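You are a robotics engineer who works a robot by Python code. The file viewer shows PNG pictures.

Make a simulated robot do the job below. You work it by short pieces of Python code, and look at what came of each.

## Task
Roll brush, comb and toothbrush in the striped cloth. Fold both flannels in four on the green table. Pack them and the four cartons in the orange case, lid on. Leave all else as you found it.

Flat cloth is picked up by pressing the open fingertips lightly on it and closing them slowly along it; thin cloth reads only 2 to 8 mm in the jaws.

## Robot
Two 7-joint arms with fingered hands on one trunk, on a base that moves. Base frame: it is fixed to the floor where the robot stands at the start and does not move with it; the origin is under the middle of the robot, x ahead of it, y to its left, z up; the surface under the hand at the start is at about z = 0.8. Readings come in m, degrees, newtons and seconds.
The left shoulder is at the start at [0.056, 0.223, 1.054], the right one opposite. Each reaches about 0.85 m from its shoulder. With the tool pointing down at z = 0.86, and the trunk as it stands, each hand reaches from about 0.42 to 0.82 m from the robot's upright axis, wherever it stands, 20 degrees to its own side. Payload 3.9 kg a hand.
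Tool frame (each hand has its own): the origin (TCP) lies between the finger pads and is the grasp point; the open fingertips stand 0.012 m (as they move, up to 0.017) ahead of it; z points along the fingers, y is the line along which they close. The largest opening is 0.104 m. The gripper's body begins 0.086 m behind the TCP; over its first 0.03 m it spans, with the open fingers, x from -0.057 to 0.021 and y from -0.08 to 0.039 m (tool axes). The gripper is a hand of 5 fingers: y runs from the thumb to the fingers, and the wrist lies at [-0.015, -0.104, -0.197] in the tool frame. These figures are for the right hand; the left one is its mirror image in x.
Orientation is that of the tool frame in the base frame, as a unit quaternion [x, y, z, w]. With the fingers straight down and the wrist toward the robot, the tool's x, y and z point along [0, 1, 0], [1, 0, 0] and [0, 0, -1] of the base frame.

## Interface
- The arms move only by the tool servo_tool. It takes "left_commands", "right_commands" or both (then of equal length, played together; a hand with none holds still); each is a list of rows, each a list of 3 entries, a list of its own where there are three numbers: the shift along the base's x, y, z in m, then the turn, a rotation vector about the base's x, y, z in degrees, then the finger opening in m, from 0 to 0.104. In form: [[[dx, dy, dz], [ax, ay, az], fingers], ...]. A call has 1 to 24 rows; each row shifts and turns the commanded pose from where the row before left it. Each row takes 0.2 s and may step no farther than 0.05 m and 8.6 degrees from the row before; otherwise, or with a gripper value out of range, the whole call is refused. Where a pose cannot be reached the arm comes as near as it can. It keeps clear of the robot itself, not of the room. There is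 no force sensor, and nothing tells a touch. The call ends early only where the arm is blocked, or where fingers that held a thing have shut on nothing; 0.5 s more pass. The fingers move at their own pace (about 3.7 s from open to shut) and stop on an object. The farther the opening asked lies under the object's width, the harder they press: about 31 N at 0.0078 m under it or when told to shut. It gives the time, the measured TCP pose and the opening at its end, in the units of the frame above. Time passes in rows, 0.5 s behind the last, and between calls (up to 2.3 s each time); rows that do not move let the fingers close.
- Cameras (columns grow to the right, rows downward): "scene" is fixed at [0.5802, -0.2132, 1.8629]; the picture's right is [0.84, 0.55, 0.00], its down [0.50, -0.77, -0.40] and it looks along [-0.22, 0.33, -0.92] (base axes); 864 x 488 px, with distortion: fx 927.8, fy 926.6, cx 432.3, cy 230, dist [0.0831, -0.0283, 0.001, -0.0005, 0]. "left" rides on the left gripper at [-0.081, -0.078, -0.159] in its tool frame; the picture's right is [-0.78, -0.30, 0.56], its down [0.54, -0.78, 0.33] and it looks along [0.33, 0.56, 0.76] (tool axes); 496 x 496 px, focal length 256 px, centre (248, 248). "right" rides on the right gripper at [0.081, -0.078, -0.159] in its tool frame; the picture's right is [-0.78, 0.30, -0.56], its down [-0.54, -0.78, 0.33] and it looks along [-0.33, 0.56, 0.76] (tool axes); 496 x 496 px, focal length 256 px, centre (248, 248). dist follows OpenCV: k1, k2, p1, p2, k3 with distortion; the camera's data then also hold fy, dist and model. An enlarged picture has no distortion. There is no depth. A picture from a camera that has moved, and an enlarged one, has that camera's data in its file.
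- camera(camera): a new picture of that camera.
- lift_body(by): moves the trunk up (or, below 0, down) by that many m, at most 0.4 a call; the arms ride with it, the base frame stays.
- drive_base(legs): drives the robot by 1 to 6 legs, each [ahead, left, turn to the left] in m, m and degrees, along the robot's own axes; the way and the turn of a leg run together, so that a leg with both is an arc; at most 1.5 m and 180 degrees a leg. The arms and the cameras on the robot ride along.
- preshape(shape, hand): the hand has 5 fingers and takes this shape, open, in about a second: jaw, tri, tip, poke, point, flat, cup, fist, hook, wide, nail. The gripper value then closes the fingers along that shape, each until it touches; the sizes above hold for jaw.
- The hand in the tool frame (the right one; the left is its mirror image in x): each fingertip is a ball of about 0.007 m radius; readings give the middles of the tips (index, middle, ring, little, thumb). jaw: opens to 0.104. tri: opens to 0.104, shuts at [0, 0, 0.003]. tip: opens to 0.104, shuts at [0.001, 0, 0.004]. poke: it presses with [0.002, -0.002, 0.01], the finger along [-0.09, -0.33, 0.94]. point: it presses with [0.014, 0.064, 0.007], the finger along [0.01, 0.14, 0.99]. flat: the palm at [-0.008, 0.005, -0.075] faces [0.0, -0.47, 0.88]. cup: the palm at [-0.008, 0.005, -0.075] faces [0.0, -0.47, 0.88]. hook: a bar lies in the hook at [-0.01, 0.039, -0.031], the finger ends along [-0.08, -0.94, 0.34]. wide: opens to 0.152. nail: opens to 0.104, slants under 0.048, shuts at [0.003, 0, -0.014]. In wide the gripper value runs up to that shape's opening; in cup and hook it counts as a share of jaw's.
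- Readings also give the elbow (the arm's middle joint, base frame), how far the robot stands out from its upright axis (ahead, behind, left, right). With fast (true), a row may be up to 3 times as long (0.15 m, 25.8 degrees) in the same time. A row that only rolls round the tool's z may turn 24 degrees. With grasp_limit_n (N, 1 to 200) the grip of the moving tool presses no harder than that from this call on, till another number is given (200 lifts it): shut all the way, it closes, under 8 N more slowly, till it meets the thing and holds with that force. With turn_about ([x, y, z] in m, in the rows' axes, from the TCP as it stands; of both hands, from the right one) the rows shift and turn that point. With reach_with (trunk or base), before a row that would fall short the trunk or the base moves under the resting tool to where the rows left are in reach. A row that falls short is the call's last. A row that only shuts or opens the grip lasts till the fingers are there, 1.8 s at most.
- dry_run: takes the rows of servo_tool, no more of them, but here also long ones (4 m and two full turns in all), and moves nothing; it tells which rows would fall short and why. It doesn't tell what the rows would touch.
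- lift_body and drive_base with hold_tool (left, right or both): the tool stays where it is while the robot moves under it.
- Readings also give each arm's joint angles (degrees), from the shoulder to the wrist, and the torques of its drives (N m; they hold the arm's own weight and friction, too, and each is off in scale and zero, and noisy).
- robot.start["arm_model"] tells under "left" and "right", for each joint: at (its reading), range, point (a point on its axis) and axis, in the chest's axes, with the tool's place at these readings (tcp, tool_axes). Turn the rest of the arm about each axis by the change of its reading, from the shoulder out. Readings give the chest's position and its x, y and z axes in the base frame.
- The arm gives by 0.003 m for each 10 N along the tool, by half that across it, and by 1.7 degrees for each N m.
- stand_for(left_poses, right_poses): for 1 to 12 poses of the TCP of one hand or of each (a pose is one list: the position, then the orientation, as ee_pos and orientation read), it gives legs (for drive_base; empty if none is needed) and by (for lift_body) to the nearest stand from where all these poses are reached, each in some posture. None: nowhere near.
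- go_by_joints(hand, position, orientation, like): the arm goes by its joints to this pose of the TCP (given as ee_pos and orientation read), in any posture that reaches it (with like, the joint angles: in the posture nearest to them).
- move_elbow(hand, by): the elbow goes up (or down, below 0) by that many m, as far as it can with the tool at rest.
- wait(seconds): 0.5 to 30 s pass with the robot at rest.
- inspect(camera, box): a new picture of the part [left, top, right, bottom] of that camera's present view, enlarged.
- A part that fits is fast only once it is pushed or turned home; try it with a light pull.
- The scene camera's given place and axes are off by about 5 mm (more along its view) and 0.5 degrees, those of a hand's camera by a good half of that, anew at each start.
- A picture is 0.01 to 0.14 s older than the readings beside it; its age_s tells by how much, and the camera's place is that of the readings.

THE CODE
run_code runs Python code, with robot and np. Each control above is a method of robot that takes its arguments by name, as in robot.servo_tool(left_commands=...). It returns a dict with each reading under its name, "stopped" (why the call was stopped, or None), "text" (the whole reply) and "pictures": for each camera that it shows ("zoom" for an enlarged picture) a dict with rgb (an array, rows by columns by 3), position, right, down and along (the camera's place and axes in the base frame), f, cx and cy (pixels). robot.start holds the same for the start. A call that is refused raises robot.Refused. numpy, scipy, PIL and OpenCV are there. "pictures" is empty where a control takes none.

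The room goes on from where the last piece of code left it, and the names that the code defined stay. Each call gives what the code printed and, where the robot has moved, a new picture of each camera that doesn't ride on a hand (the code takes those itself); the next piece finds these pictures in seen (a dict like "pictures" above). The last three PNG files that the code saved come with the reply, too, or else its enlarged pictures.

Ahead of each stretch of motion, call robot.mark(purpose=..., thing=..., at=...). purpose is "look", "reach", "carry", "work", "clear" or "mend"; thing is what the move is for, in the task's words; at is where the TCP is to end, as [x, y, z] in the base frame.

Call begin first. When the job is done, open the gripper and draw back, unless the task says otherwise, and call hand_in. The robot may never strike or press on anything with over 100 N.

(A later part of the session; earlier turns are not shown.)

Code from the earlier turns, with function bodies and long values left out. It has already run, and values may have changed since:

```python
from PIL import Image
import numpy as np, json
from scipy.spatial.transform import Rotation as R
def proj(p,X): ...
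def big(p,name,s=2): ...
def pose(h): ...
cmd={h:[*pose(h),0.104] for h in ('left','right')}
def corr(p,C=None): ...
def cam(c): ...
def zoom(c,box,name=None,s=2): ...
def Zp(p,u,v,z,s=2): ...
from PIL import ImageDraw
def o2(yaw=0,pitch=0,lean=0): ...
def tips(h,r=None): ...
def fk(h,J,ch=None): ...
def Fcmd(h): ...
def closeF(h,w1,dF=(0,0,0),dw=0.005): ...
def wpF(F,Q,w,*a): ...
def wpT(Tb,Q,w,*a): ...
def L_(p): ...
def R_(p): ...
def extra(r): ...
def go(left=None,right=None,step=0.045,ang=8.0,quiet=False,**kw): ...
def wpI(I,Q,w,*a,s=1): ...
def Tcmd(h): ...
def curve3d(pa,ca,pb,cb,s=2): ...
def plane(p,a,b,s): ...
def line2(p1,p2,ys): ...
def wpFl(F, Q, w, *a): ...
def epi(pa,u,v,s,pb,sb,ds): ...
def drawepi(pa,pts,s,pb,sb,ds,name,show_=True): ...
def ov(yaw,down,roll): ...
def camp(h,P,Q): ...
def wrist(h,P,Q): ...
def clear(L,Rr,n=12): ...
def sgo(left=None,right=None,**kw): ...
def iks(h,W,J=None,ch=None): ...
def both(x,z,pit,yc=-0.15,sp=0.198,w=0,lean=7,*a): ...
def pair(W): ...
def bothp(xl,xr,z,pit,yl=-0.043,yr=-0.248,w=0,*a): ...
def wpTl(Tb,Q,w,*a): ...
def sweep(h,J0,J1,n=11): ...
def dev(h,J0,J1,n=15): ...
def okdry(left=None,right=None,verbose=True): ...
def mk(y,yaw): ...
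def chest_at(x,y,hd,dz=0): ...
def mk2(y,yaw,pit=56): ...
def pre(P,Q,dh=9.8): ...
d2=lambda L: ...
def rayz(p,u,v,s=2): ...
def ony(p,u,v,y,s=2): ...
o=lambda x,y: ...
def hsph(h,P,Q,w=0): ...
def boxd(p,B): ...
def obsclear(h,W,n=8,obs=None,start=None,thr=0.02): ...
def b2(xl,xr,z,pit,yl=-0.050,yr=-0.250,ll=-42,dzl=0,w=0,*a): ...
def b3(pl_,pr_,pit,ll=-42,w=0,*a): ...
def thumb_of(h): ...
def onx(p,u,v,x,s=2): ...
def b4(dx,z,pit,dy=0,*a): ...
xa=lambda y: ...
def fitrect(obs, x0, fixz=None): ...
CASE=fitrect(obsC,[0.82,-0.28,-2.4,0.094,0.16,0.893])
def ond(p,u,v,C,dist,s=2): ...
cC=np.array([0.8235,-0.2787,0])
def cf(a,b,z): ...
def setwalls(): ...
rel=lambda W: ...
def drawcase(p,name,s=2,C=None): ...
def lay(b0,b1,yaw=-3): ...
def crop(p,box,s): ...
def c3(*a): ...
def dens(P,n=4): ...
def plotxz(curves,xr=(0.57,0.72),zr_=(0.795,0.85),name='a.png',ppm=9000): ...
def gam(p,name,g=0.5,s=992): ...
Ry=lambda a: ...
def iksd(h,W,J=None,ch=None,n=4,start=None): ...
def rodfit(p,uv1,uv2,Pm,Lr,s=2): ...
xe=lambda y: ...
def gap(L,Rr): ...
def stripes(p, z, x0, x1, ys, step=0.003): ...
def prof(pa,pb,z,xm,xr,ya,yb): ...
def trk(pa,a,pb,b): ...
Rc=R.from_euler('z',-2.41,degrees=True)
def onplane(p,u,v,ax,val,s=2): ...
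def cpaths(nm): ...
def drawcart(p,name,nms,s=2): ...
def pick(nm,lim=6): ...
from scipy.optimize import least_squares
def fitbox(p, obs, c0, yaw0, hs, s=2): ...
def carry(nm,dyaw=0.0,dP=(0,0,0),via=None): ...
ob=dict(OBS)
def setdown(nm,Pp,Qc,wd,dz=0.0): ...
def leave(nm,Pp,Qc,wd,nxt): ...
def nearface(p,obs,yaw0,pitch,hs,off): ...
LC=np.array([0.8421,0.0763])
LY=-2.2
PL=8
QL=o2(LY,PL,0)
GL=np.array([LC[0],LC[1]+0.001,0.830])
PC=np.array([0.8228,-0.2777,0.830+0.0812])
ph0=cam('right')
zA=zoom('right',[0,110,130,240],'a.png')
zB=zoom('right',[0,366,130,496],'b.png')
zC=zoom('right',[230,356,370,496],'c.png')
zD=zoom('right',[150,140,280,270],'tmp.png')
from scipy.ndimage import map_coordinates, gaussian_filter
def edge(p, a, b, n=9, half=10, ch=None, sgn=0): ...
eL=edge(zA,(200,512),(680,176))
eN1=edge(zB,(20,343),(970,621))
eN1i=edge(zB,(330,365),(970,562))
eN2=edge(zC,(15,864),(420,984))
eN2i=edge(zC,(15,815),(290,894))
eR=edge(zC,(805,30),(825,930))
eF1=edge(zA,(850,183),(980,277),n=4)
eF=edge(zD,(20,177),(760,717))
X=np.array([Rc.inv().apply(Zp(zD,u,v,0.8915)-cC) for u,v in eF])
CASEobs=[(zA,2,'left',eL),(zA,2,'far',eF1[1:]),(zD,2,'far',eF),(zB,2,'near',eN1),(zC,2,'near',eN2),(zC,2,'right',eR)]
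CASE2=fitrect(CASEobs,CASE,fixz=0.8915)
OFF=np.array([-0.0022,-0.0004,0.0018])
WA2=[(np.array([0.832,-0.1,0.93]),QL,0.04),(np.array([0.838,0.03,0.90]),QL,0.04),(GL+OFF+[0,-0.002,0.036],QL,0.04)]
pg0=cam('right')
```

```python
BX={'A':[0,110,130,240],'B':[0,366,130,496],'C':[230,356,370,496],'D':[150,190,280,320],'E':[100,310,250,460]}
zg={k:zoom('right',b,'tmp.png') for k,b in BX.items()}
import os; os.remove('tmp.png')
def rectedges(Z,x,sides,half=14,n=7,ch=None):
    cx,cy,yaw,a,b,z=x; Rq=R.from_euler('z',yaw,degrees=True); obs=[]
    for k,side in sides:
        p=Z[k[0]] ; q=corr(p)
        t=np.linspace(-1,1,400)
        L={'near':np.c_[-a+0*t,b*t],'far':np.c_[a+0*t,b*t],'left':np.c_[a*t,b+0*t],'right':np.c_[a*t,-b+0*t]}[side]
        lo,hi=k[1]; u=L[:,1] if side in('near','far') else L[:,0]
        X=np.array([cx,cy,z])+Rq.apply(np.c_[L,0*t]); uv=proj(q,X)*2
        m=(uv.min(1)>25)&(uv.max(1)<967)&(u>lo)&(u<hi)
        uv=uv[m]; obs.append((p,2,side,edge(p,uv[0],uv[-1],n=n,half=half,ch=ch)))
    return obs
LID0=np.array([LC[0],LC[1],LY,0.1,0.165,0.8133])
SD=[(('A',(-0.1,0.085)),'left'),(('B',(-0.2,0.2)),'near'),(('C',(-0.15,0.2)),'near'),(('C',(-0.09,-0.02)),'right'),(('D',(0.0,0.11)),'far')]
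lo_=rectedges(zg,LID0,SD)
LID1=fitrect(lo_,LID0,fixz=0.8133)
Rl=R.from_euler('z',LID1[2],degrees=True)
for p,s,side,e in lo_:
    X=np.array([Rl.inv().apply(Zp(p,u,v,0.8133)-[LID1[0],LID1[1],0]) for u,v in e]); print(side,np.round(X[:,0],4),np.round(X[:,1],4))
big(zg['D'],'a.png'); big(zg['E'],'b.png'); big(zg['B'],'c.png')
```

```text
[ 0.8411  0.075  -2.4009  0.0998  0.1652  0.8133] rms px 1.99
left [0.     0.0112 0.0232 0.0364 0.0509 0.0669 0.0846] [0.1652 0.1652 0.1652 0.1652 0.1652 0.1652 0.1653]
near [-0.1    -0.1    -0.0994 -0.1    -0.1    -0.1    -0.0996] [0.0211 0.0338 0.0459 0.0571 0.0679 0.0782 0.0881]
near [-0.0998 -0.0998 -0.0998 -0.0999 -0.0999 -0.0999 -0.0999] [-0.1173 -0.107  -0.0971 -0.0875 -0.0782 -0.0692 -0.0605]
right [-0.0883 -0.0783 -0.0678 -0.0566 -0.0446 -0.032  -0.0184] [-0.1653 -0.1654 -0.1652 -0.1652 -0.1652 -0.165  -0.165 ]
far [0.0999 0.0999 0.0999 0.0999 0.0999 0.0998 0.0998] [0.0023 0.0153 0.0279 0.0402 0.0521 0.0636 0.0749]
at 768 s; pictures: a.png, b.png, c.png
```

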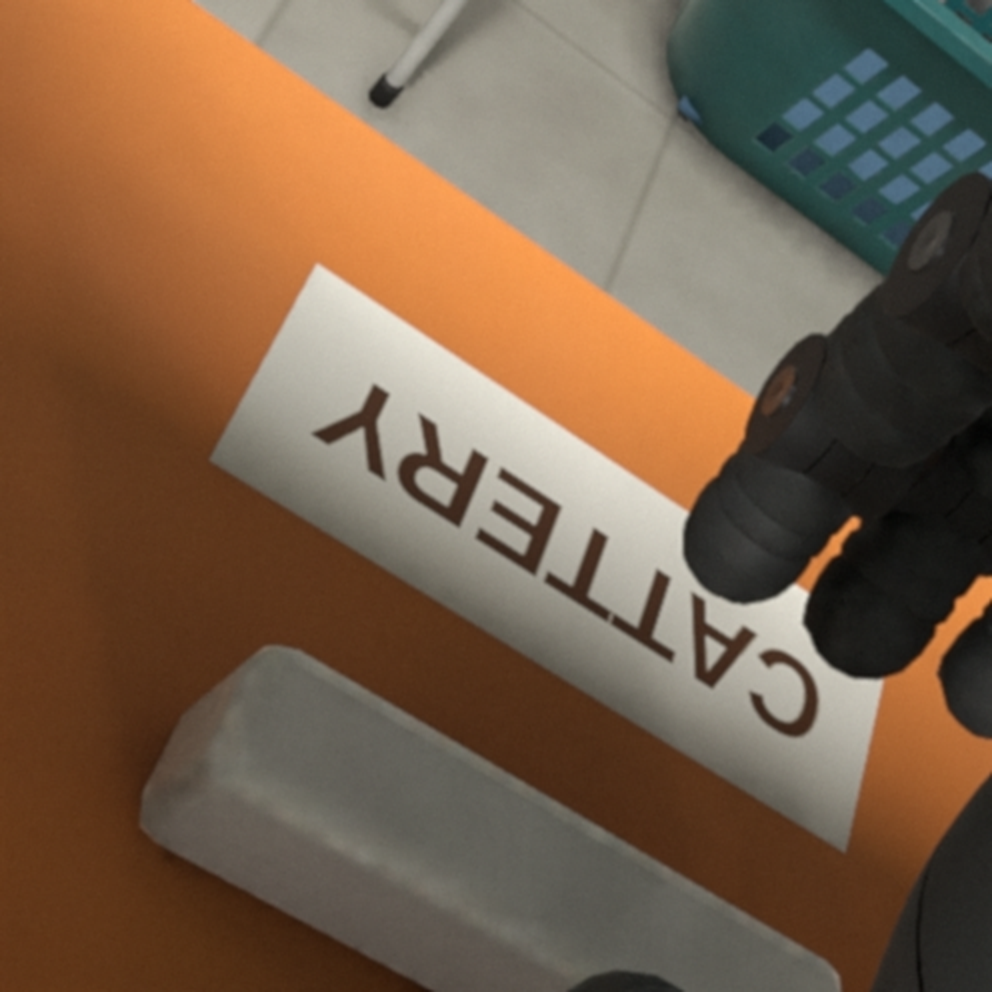

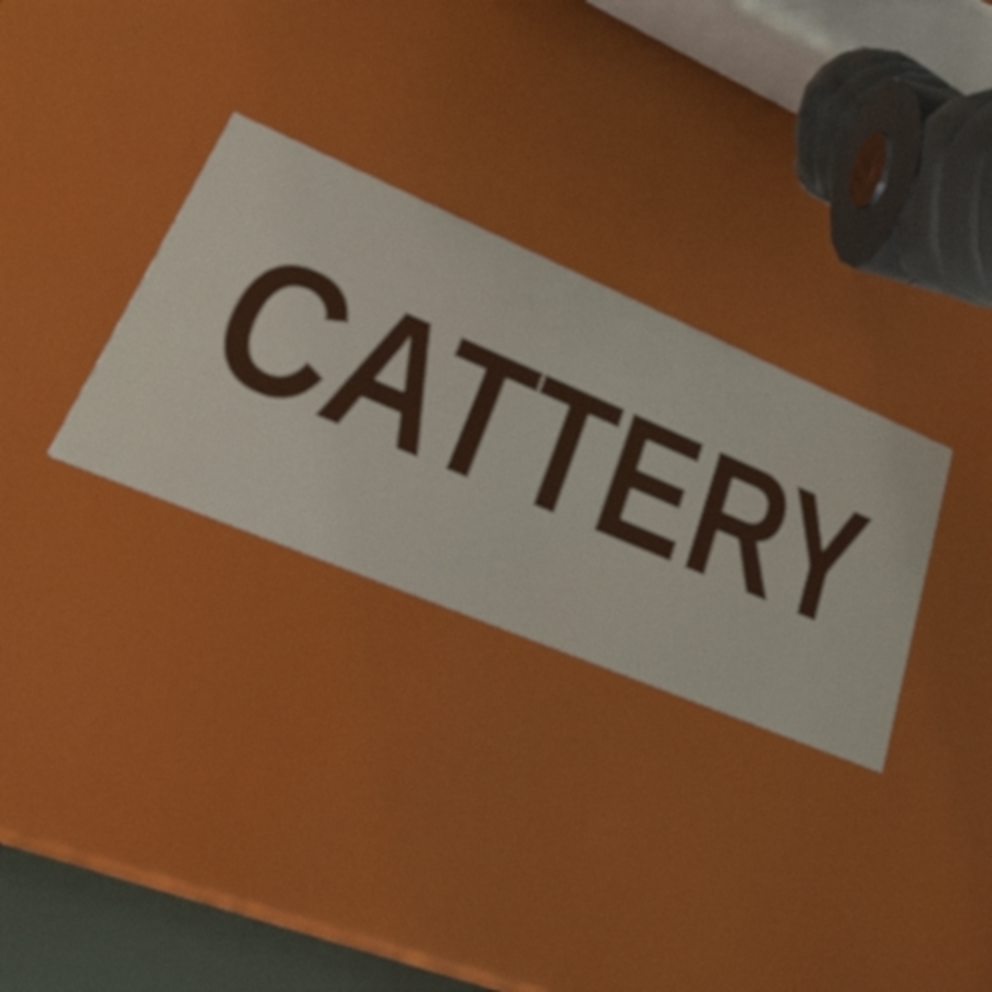

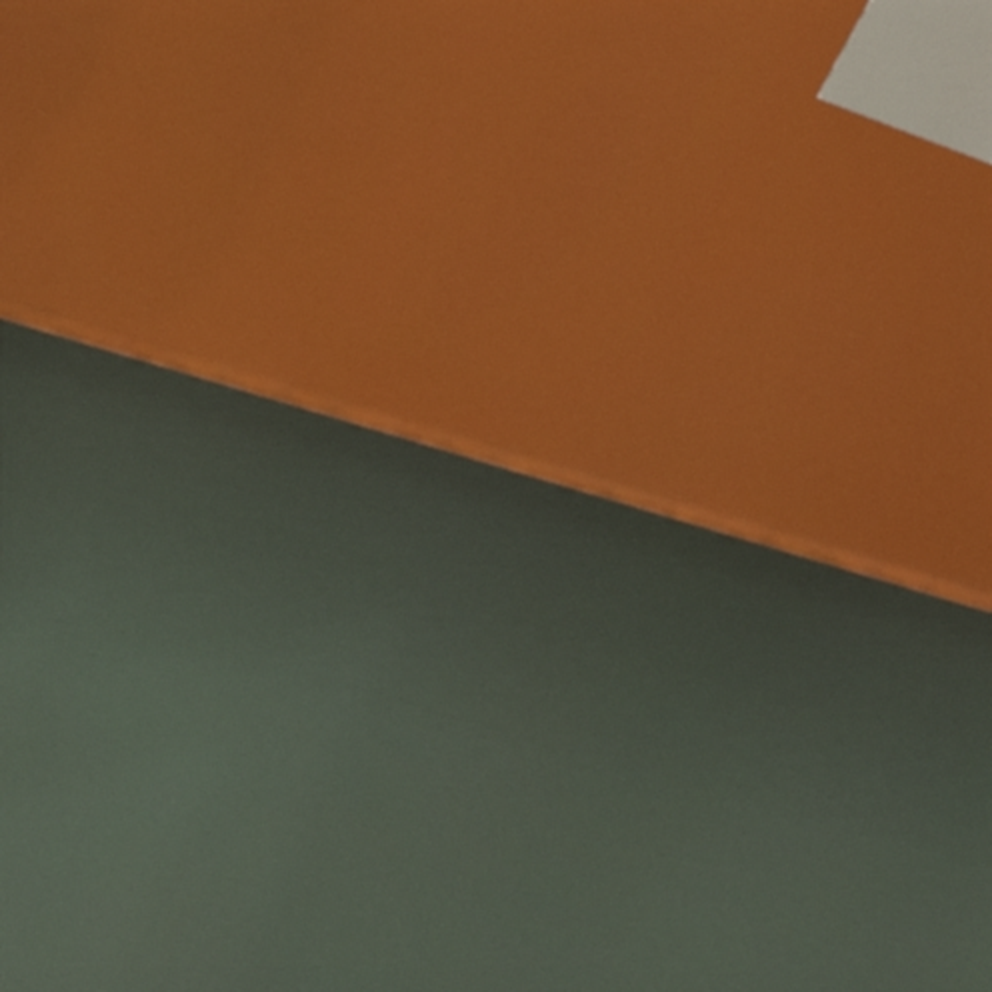

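```python
LAB=[('D',(317,262)),('D',(210,459)),('D',(847,852)),('E',(235,111)),('E',(47,453)),('E',(952,450)),('E',(883,773))]
LABX=np.array([Rl.inv().apply(Zp(zg[k],*uv,0.8135)-[LID1[0],LID1[1],0.8133]) for k,uv in LAB]); print(LABX)
GL=np.array([0.8413,0.0752,0.830]); QL=o2(-2.45,PL,0.1)
OFF=np.array([-0.0024,0,0.0019])
robot.mark(purpose='reach',thing='lid of the orange case',at=GL.round(3).tolist())
go(right=[(GL+OFF+[0,0,0.012],QL,0.038,0.014),(GL+OFF,QL,0.036,0.007)])
print(tips('right'))
pg1=cam('right'); gam(pg1,'a.png',0.8)
zl5=zoom('left',[305,165,395,255],'b.png')
```

```text
[[ 0.0735  0.0502  0.0002]
 [ 0.0383  0.05    0.0002]
 [ 0.0385 -0.0508  0.0002]
 [-0.0372  0.0497  0.0002]
 [-0.0725  0.0497  0.0002]
 [-0.0372 -0.0508  0.0002]
 [-0.0724 -0.0512  0.0002]]
left [0.5557 0.4006 0.9491] err mm [ 0.7  0.6 -0.9] deg [-0.2 -0.2  0.1] w 0.0344 J [17.4, 113.7, -65.4, 108.8, 50.5, 47.7, 33.7] elb [0.205, 0.489, 1.276]
right [0.8411 0.0742 0.8293] err mm [ 2.2 -1.  -2.6] deg [-0.2  0.1  0.3] w 0.0365 J [74.1, -13.3, -86.7, 40.9, 29.7, -60.7, 71.6] elb [0.522, -0.171, 1.063]
t 769.8 base [0.1986, -0.0418, -0.4] chest [0.1849, -0.0375, 1.1638]
[[0.8666 0.0795 0.8291]
 [0.8663 0.0622 0.8281]
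 [0.866  0.046  0.8328]
 [0.8658 0.0305 0.8458]
 [0.8154 0.0752 0.8229]]
at 770 s; pictures: scene, a.png, b.png
```

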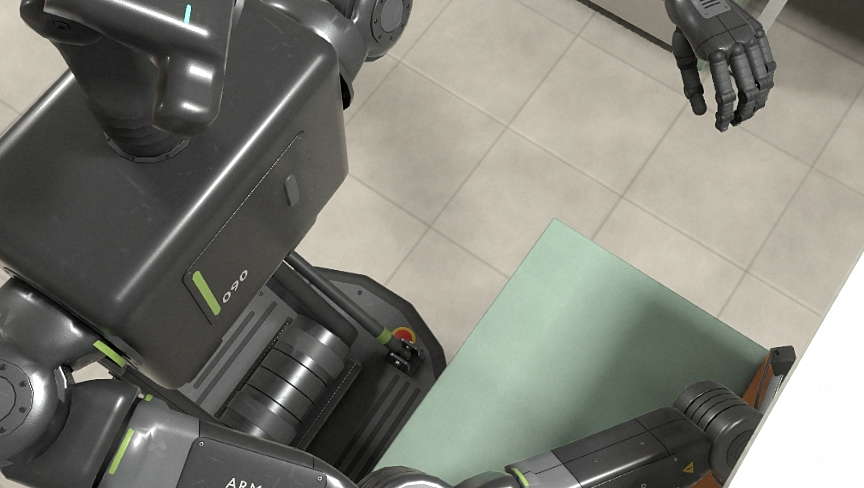

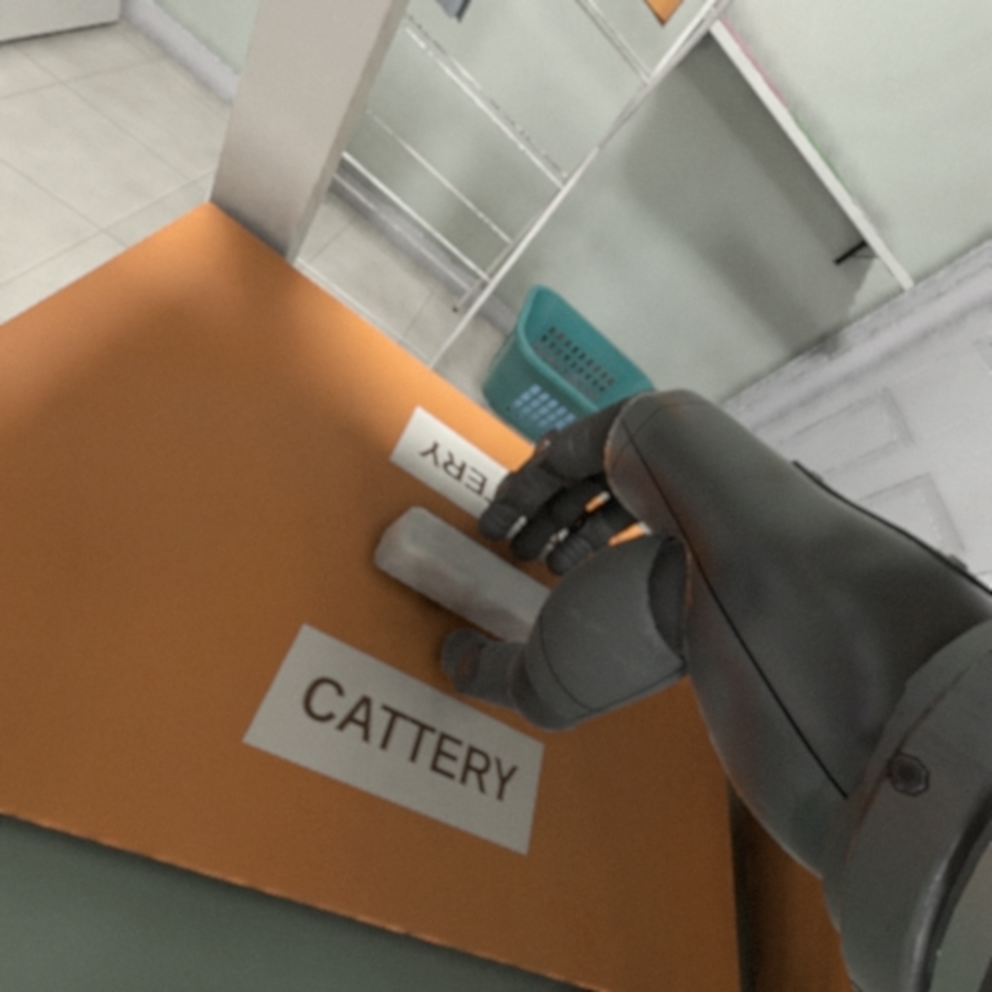

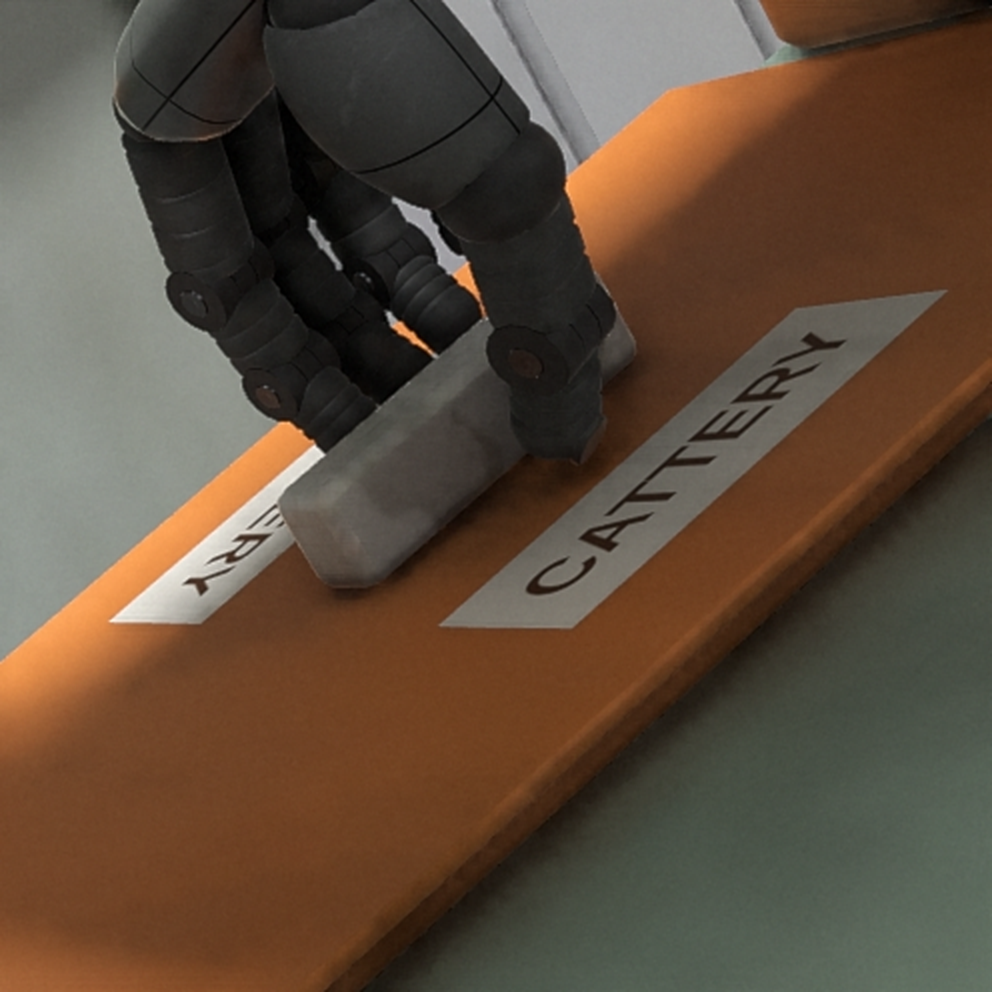

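```python
robot.mark(purpose='reach',thing='lid of the orange case',at=GL.round(3).tolist())
P_,Q_,_=cmd['right']
go(right=[(P_,Q_,0.0,0.02,3)],grasp_limit_n=25)
print(tips('right'))
import cv2
def lidpose(guess,verbose=True,half=16):
    # guess: (centre of top, Rotation) in the base frame; fits the lid to edges of labels and outline in right-camera enlargements
    Bx={'A':[0,70,150,220],'B':[0,366,130,496],'C':[250,356,390,496],'D':[160,170,290,300],'E':[110,295,280,465]}
    Z={}
    for k,b in Bx.items():
        Z[k]=zoom('right',b,'tmp.png')
    os.remove('tmp.png')
    segs=[('A',(0.01,0.1652,0),(0.09,0.1652,0)),('A',(0.0998,0.155,0),(0.0998,0.105,0)),('B',(-0.0998,0.075,0),(-0.0998,0.03,0)),('C',(-0.0998,-0.055,0),(-0.0998,-0.11,0)),('C',(-0.085,-0.1652,0),(-0.03,-0.1652,0)),
      ('D',(0.0998,0.07,0),(0.0998,0.02,0)),('D',(0.042,0.0501,.0002),(0.07,0.0502,.0002)),('D',(0.0383,0.046,.0002),(0.0384,0.02,.0002)),
      ('E',(-0.0372,0.045,.0002),(-0.0372,0.005,.0002)),('E',(-0.0725,0.045,.0002),(-0.0724,-0.046,.0002)),('E',(-0.041,0.0497,.0002),(-0.069,0.0497,.0002)),('E',(-0.043,-0.0509,.0002),(-0.069,-0.0512,.0002))]
    C,Rq=guess
    for it,hf in enumerate((half,8)):
        ob_=[]
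        for k,a,b in segs:
            q=corr(Z[k]); uv=proj(q,C+Rq.apply(np.linspace(a,b,30)))*2; uv=uv[(uv.min(1)>22)&(uv.max(1)<970)]
            if len(uv)<6: continue
            ob_.append((q,np.array([a,b]),edge(Z[k],uv[0],uv[-1],n=6,half=hf)))
        def f(x):
            Rr=R.from_rotvec(x[3:])*Rq; out=[]
            for q,ab,e in ob_:
                uv=proj(q,C+x[:3]+Rr.apply(ab))*2; t=uv[1]-uv[0]; t/=np.linalg.norm(t); out+=list((e-uv[0])@np.array([-t[1],t[0]]))
            return np.array(out)
        r=least_squares(f,np.zeros(6),loss='soft_l1',f_scale=1.0,x_scale=0.001); C=C+r.x[:3]; Rq=R.from_rotvec(r.x[3:])*Rq
    if verbose: print('lid',C.round(4),'zyx',Rq.as_euler('ZYX',degrees=True).round(2),'med res',np.median(np.abs(r.fun)).round(2),'n>3:',(np.abs(r.fun)>3).sum(),'of',len(r.fun))
    return C,Rq
def inhand(L):
    P,Q=pose('right'); return Q.inv().apply(L[0]-P),Q.inv()*L[1]
def fromhand(H):
    P,Q=pose('right'); return P+Q.apply(H[0]),Q*H[1]
L1=lidpose((np.array([LID1[0],LID1[1],0.8133]),Rl)); H1=inhand(L1)
pg2=cam('right'); gam(pg2,'a.png',0.8)
zl5=zoom('left',[270,130,450,310],'b.png')
```

```text
left [0.5556 0.4006 0.949 ] err mm [ 0.6  0.6 -1. ] deg [-0.2 -0.2  0.1] w 0.0344 J [17.4, 113.7, -65.4, 108.8, 50.5, 47.7, 33.7] elb [0.205, 0.489, 1.276]
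right [0.8408 0.0747 0.8291] err mm [ 1.9 -0.5 -2.8] deg [-0.3  0.2  0.6] w 0.011 J [74.1, -13.2, -86.7, 40.9, 29.8, -60.6, 71.3] elb [0.522, -0.171, 1.063]
t 771.6 base [0.1985, -0.0418, -0.4] chest [0.1849, -0.0374, 1.1638]
[[0.8543 0.079  0.827 ]
 [0.8542 0.0635 0.8274]
 [0.8527 0.0462 0.8311]
 [0.8475 0.0316 0.8423]
 [0.8272 0.0749 0.8245]]
lid [0.8407 0.0748 0.8134] zyx [-3.38 -0.15  0.27] med res 1.31 n>3: 20 of 72
at 772 s; pictures: scene, a.png, b.png
```

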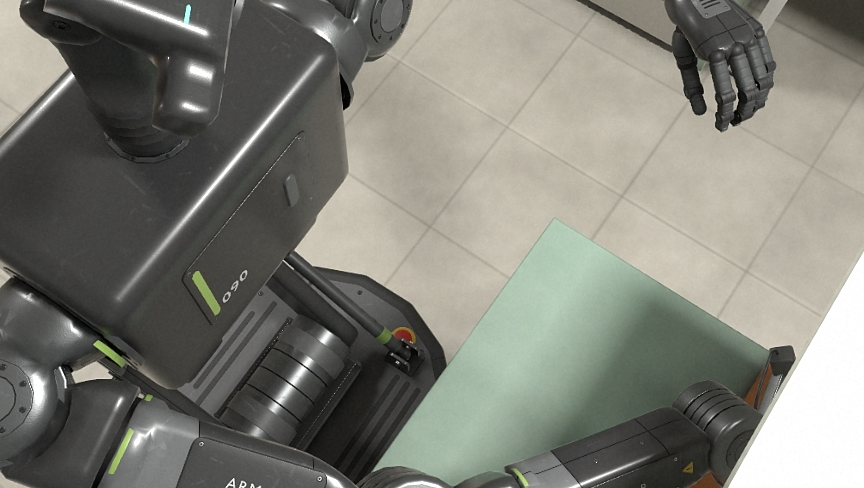

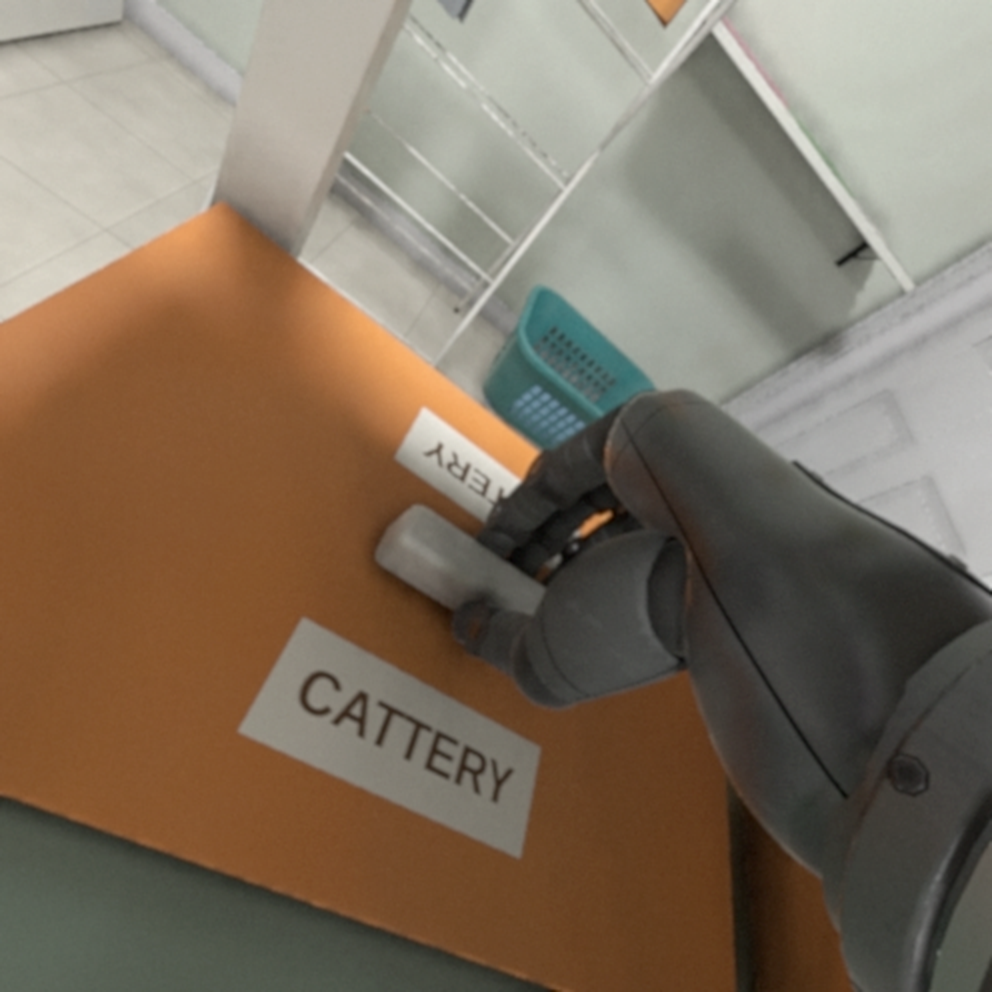

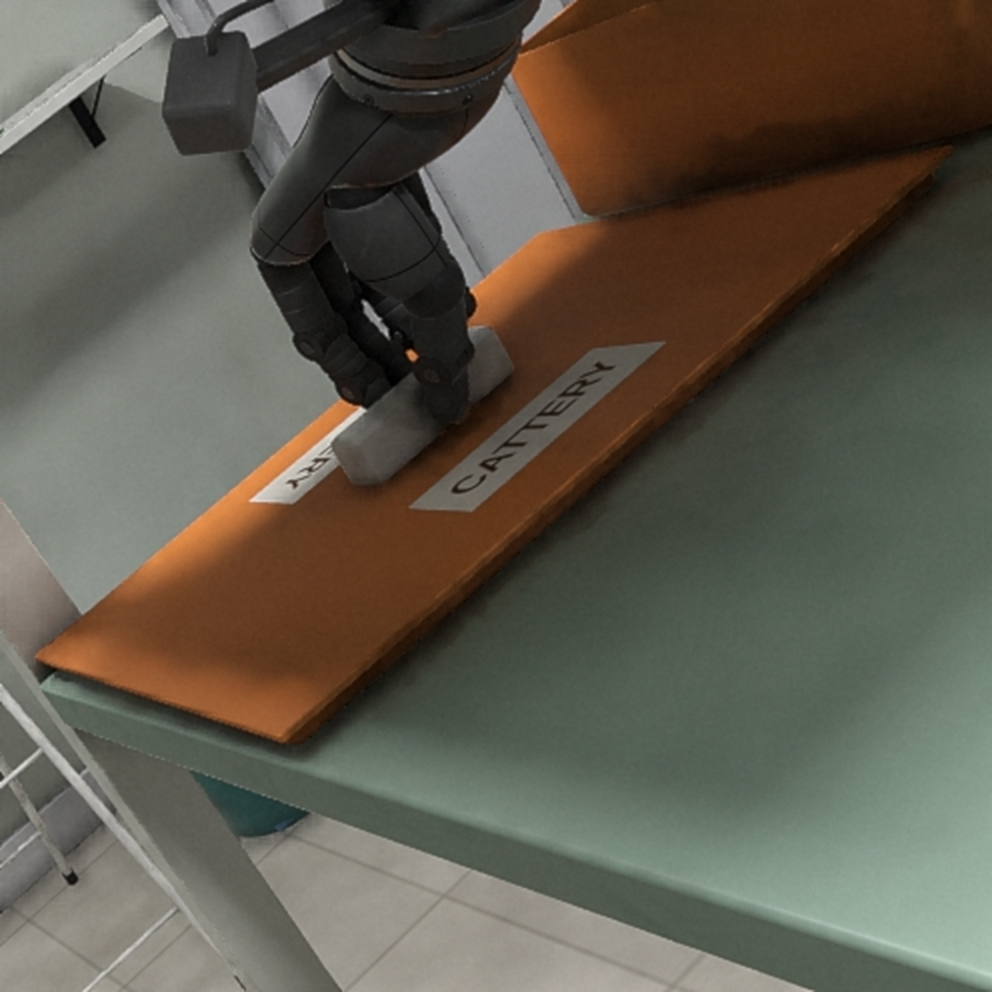

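```python
L1=lidpose(L1,half=24); L1=lidpose(L1); H1=inhand(L1)
robot.mark(purpose='carry',thing='lid of the orange case',at=PC.round(3).tolist())
P_,Q_,_=cmd['right']
go(right=[(P_+[-0.004,0,0.008],Q_,0,0.008),(P_+[-0.010,0,0.035],Q_,0,0.015),(P_+[-0.014,-0.002,0.104],Q_,0,0.028)])
L2=lidpose(fromhand(H1),half=24); L2=lidpose(L2); H2=inhand(L2); print(H1[0],H2[0],(H2[1]*H1[1].inv()).as_rotvec(degrees=True))
pg3=cam('right'); gam(pg3,'a.png',0.8)
zl5=zoom('left',[230,70,450,290],'b.png')
```

```text
lid [0.8403 0.0757 0.8136] zyx [-4.01 -0.11 -0.03] med res 0.57 n>3: 15 of 72
lid [0.8403 0.0757 0.8136] zyx [-4.01 -0.11 -0.03] med res 0.53 n>3: 14 of 72
left [0.5558 0.4007 0.9489] err mm [ 0.8  0.7 -1.1] deg [-0.2 -0.2  0.1] w 0.0344 J [17.4, 113.7, -65.4, 108.8, 50.4, 47.7, 33.7] elb [0.205, 0.489, 1.276]
right [0.8266 0.0725 0.9341] err mm [ 1.7 -0.7 -1.8] deg [-0.2  0.1  0.4] w 0.0103 J [82.8, -7.7, -82.2, 56.6, 35.0, -74.4, 70.4] elb [0.541, -0.202, 1.11]
t 773.5 base [0.1986, -0.0418, -0.4] chest [0.1852, -0.0375, 1.1637]
lid [0.8268 0.0744 0.9206] zyx [-3.82 -1.07 -0.72] med res 3.39 n>3: 40 of 72
lid [0.8269 0.0736 0.9212] zyx [-3.92 -1.42 -0.53] med res 4.21 n>3: 44 of 72
[ 0.001  -0.0026  0.0153] [ 0.0012 -0.0015  0.0129] [-1.2177 -0.5993 -0.3246]
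at 774 s; pictures: scene, a.png, b.png
```

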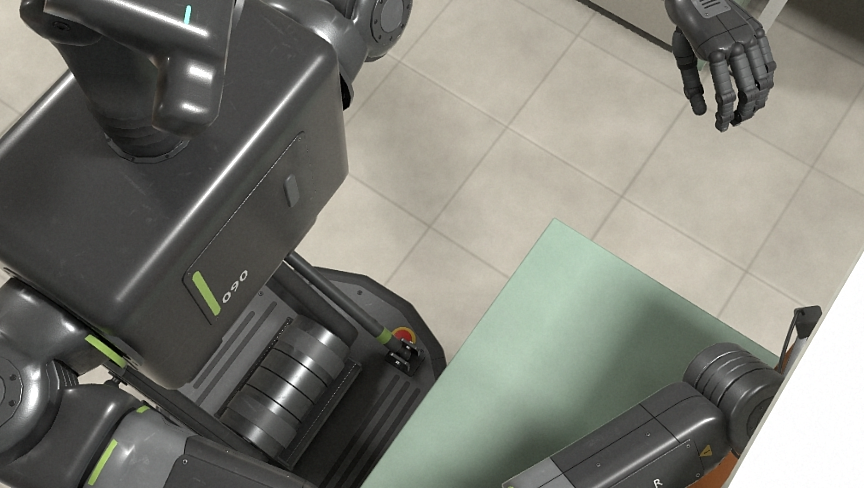

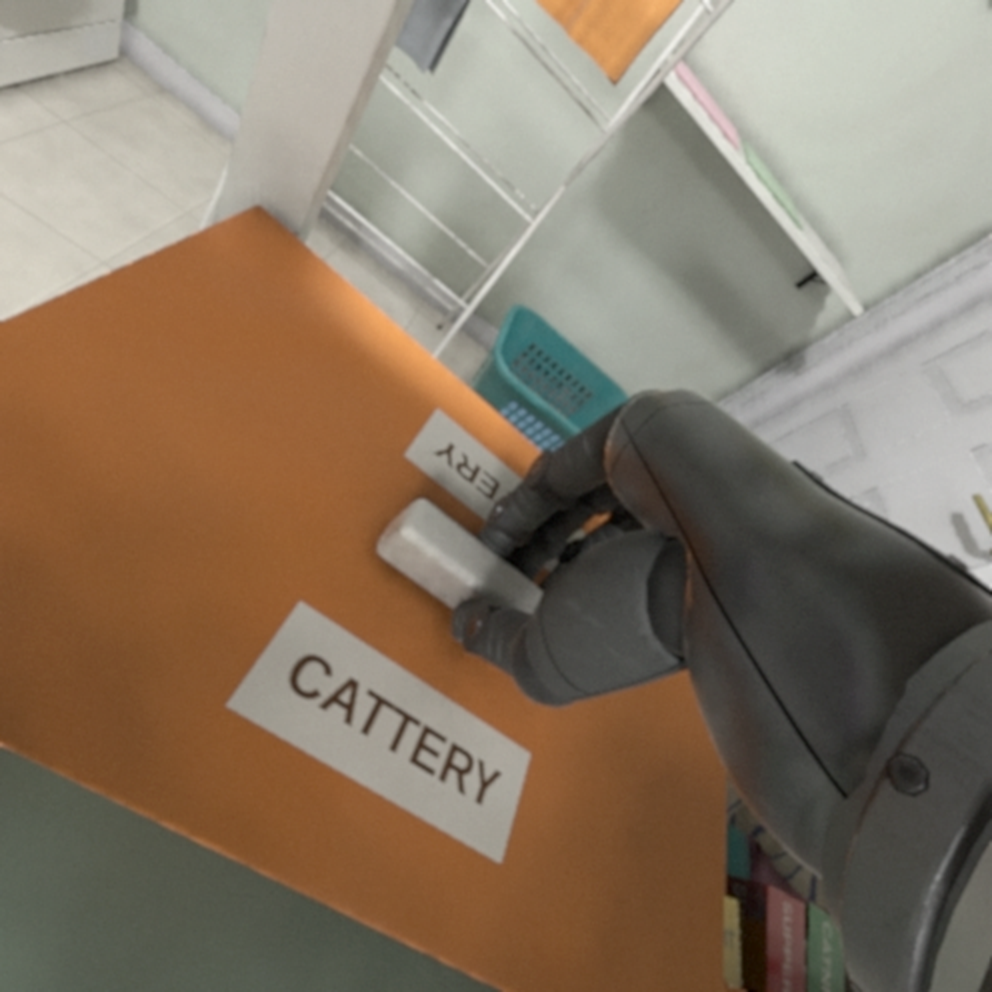

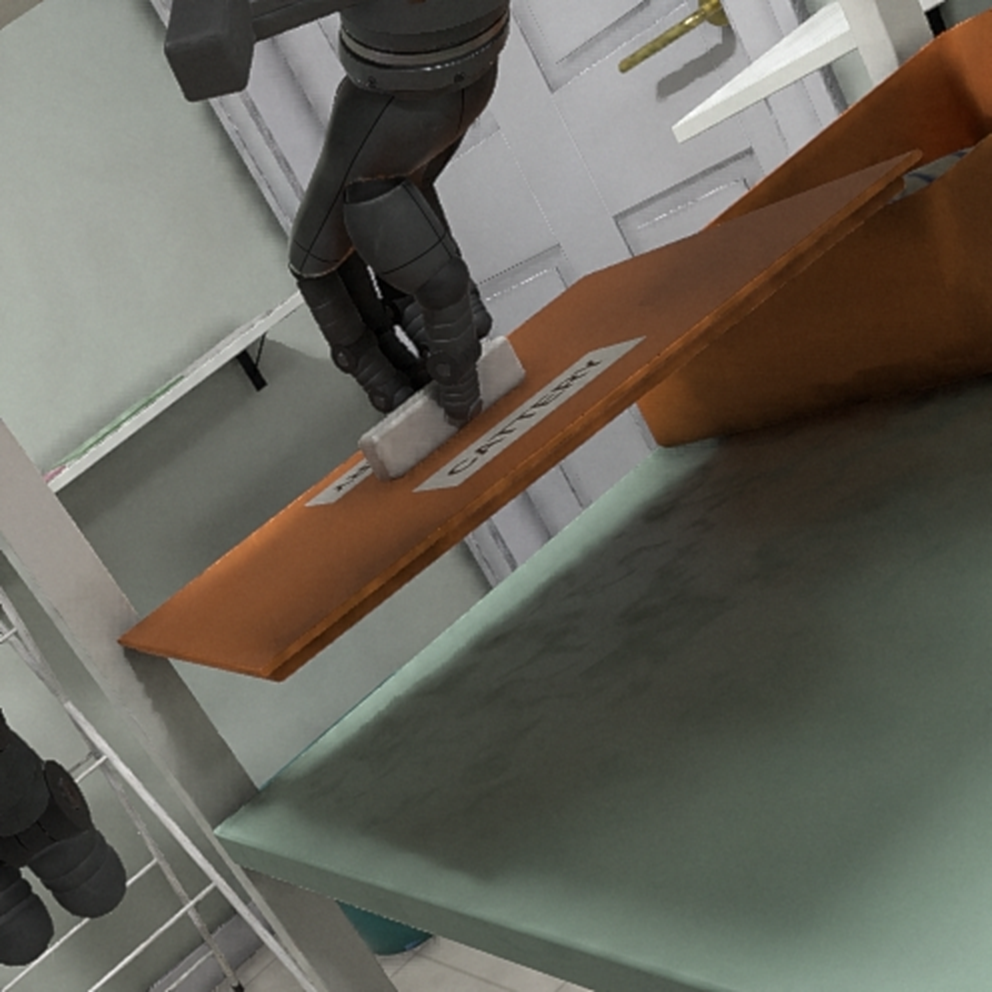

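```python
def lidpnp(p,pts,guess):
    M={'fFL':LABX[0],'fNL':LABX[1],'nFL':LABX[3],'nNL':LABX[4],'nFR':LABX[5],'nNR':LABX[6],'FL':np.array([0.0998,0.1652,0])}
    q=corr(p); C,Rq=guess
    def f(x): return (proj(q,C+x[:3]+(R.from_rotvec(x[3:])*Rq).apply([M[k] for k in pts]))*2-np.array(list(pts.values()))).ravel()
    r=least_squares(f,np.zeros(6),x_scale=0.001); C=C+r.x[:3]; Rq=R.from_rotvec(r.x[3:])*Rq
    print('pnp',C.round(4),Rq.as_euler('ZYX',degrees=True).round(2),r.fun.round(1)); return C,Rq
L2=lidpnp(pg3,{'fFL':(438,408),'fNL':(404,455),'nFL':(301,601),'nNL':(227,706),'nFR':(531,753),'nNR':(501,863),'FL':(259,205)},L2)
L2=lidpose(L2,half=20); L2=lidpose(L2); H2=inhand(L2); print(H2[0]); print(tips('right'))
def drawlid(p,L,name,s=2,case=True,g=1.0):
    I=Image.fromarray((255*(p['rgb']/255.)**g).astype(np.uint8)).resize((p['rgb'].shape[1]*s,p['rgb'].shape[0]*s),Image.LANCZOS); d=ImageDraw.Draw(I); q=corr(p)
    sets=[(L[0],L[1],0.0998,0.1652,0,(0,255,0)),(L[0],L[1],0.096,0.1614,-0.0138,(255,255,0))]
    if case: sets.append((np.array([CASE2[0],CASE2[1],0.8915]),R.from_euler('z',CASE2[2],degrees=True),0.1,0.1651,0,(0,255,255)))
    for C,Rq,a,b,z,col in sets:
        cs=[C+Rq.apply([i*a,j*b,z]) for i,j in ((-1,-1),(-1,1),(1,1),(1,-1),(-1,-1))]
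        for k in range(4):
            X=np.linspace(cs[k],cs[k+1],30); X=X[(X-q['position'])@q['along']>0.03]
            for u,v in proj(q,X)*s: d.ellipse([u-1,v-1,u+1,v+1],fill=col)
    I.save(name)
drawlid(zl5,L2,'a.png'); drawlid(pg3,L2,'b.png')
```

```text
pnp [0.8272 0.0736 0.918 ] [-8.75 -1.41 -0.68] [-0.2 -0.   0.6  0.3 -0.1  0.5 -0.2 -0.5 -0.3  0.1  0.4 -0.1 -0.2 -0.1]
lid [0.8266 0.0738 0.9183] zyx [-8.8  -1.23 -0.38] med res 1.0 n>3: 19 of 60
lid [0.8266 0.0738 0.9183] zyx [-8.8  -1.23 -0.39] med res 0.95 n>3: 21 of 60
[ 0.0013 -0.0022  0.0157]
[[0.8401 0.0767 0.932 ]
 [0.8385 0.0609 0.932 ]
 [0.8368 0.046  0.9357]
 [0.8325 0.0299 0.9473]
 [0.8126 0.0743 0.9295]]
at 774 s; pictures: a.png, b.png
```

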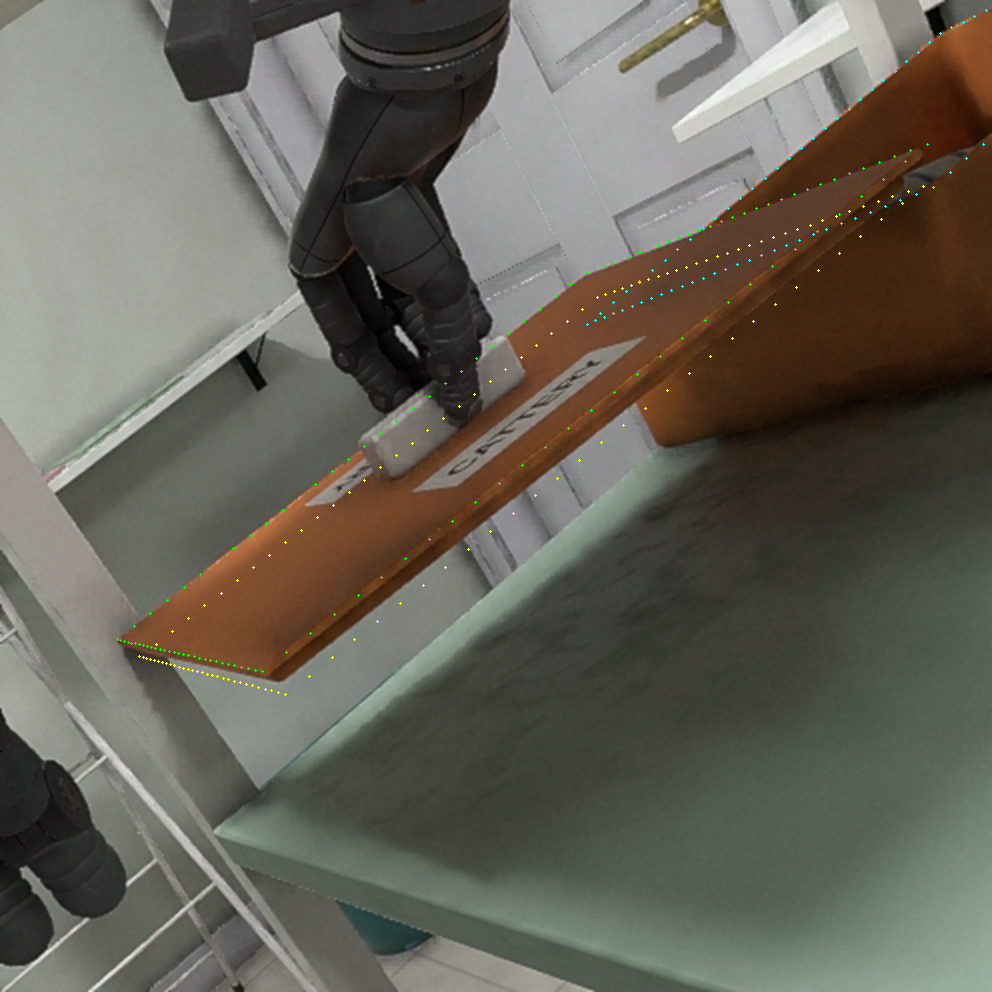

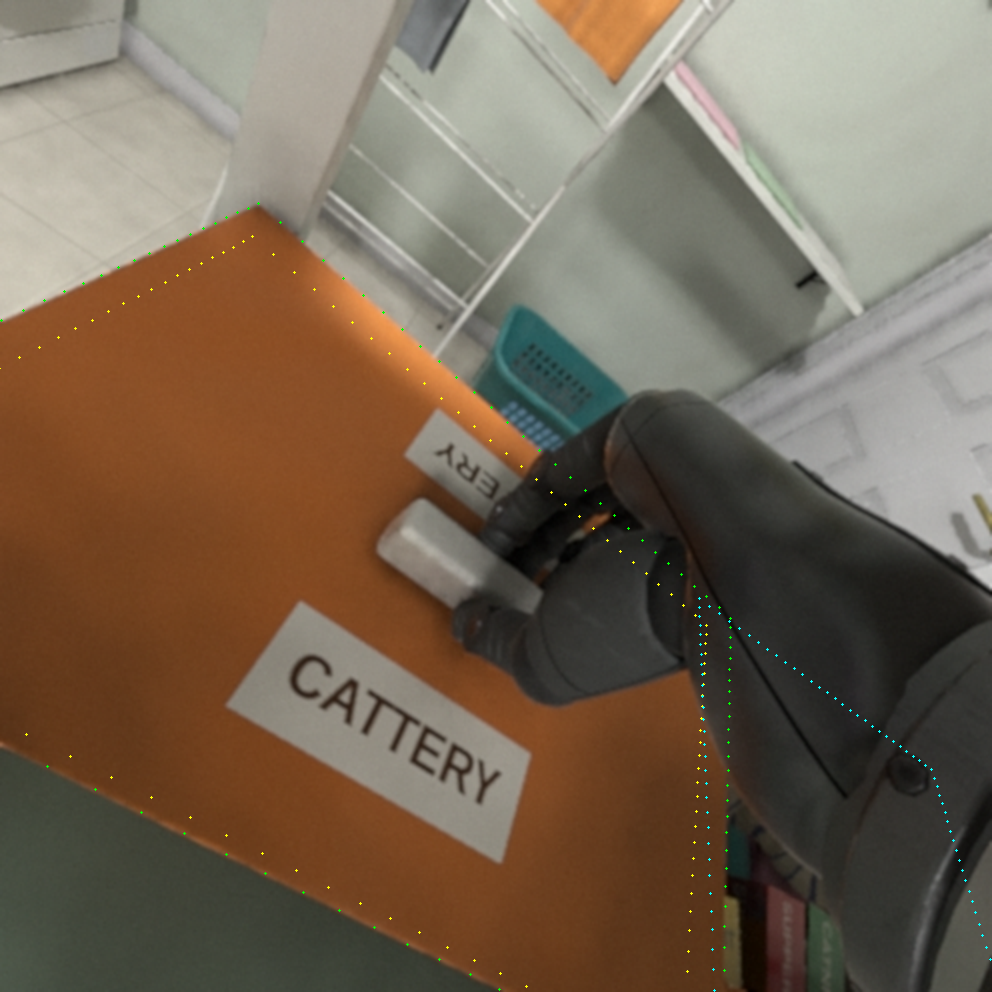

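```python
def handfor(C,yaw,H,tilt=(0,0)):
    RL=R.from_euler('ZYX',[yaw,*tilt],degrees=True); Q=RL*H[1].inv(); return np.array(C)-Q.apply(H[0]),Q
def offs():
    P,Q=pose('right'); return cmd['right'][0]-P, cmd['right'][1]*Q.inv()
dP,dQ=offs(); print(dP,dQ.as_rotvec(degrees=True))
def wp(C,yaw,H,*a):
    P,Q=handfor(C,yaw,H); return (P+dP,dQ*Q,0,*a)
CX,CYc,CW=CASE2[:3]
Wc=[wp([0.820,0.05,0.920],-6,H2,0.025),wp([0.820,-0.03,0.921],-2.5,H2,0.04),wp([0.8195,-0.2,0.921],CW,H2,0.045),wp([0.8195,-0.255,0.920],CW,H2,0.028)]
obsclear('right',Wc,obs={k:ob[k] for k in('shelf','iron','board')},thr=0.05); iksd('right',Wc)
robot.mark(purpose='carry',thing='lid of the orange case',at=handfor([CX,CYc,0.8945],CW,H2)[0].round(3).tolist())
sgo(right=Wc)
pg4=cam('right'); drawlid(pg4,fromhand(H2),'a.png',g=0.8); print(tips('right'))
zl6=zoom('left',[320,20,496,196],'tmp.png'); os.remove('tmp.png'); drawlid(zl6,fromhand(H2),'b.png',g=0.8)
```

```text
[-0.0017  0.0007  0.0018] [ 0.1972 -0.1407 -0.3988]
right {'shelf': (0.0234, 'wrist', np.float64(2.86))}
right [0.819 0.049 0.938] [ 82.  -2. -81.  64.  37. -75.  69.] 0.0 0.0 elb [ 0.54 -0.23  1.11] wr [0.69 0.03 1.12]
right [ 0.819 -0.031  0.939] [ 81.  13. -80.  78.  39. -73.  64.] 0.0 0.0 elb [ 0.54 -0.32  1.1 ] wr [ 0.69 -0.06  1.12]
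right [ 0.818 -0.201  0.939] [ 79.  38. -78.  90.  46. -65.  54.] 0.0 0.0 elb [ 0.49 -0.45  1.1 ] wr [ 0.69 -0.23  1.12]
right [ 0.818 -0.256  0.938] [ 79.  45. -77.  91.  50. -60.  48.] 0.0 0.0 elb [ 0.46 -0.48  1.11] wr [ 0.69 -0.28  1.12]
left [0.5556 0.4006 0.949 ] err mm [ 0.6  0.6 -1. ] deg [-0.2 -0.2  0.1] w 0.0344 J [17.4, 113.8, -65.4, 108.5, 50.3, 48.1, 34.0] elb [0.206, 0.489, 1.275]
right [ 0.8202 -0.2563  0.9358] err mm [ 1.9 -0.6 -1.8] deg [-0.1  0.1 -0. ] w 0.0103 J [81.9, 44.7, -81.4, 90.4, 50.8, -58.9, 49.7] elb [0.465, -0.482, 1.118]
t 776.0 base [0.1985, -0.0418, -0.4] chest [0.1852, -0.0396, 1.1626]
[[ 0.8331 -0.2507  0.9335]
 [ 0.8332 -0.2666  0.9333]
 [ 0.8331 -0.2816  0.9369]
 [ 0.8308 -0.2982  0.9484]
 [ 0.8067 -0.2569  0.9306]]
at 776 s; pictures: scene, a.png, b.png
```

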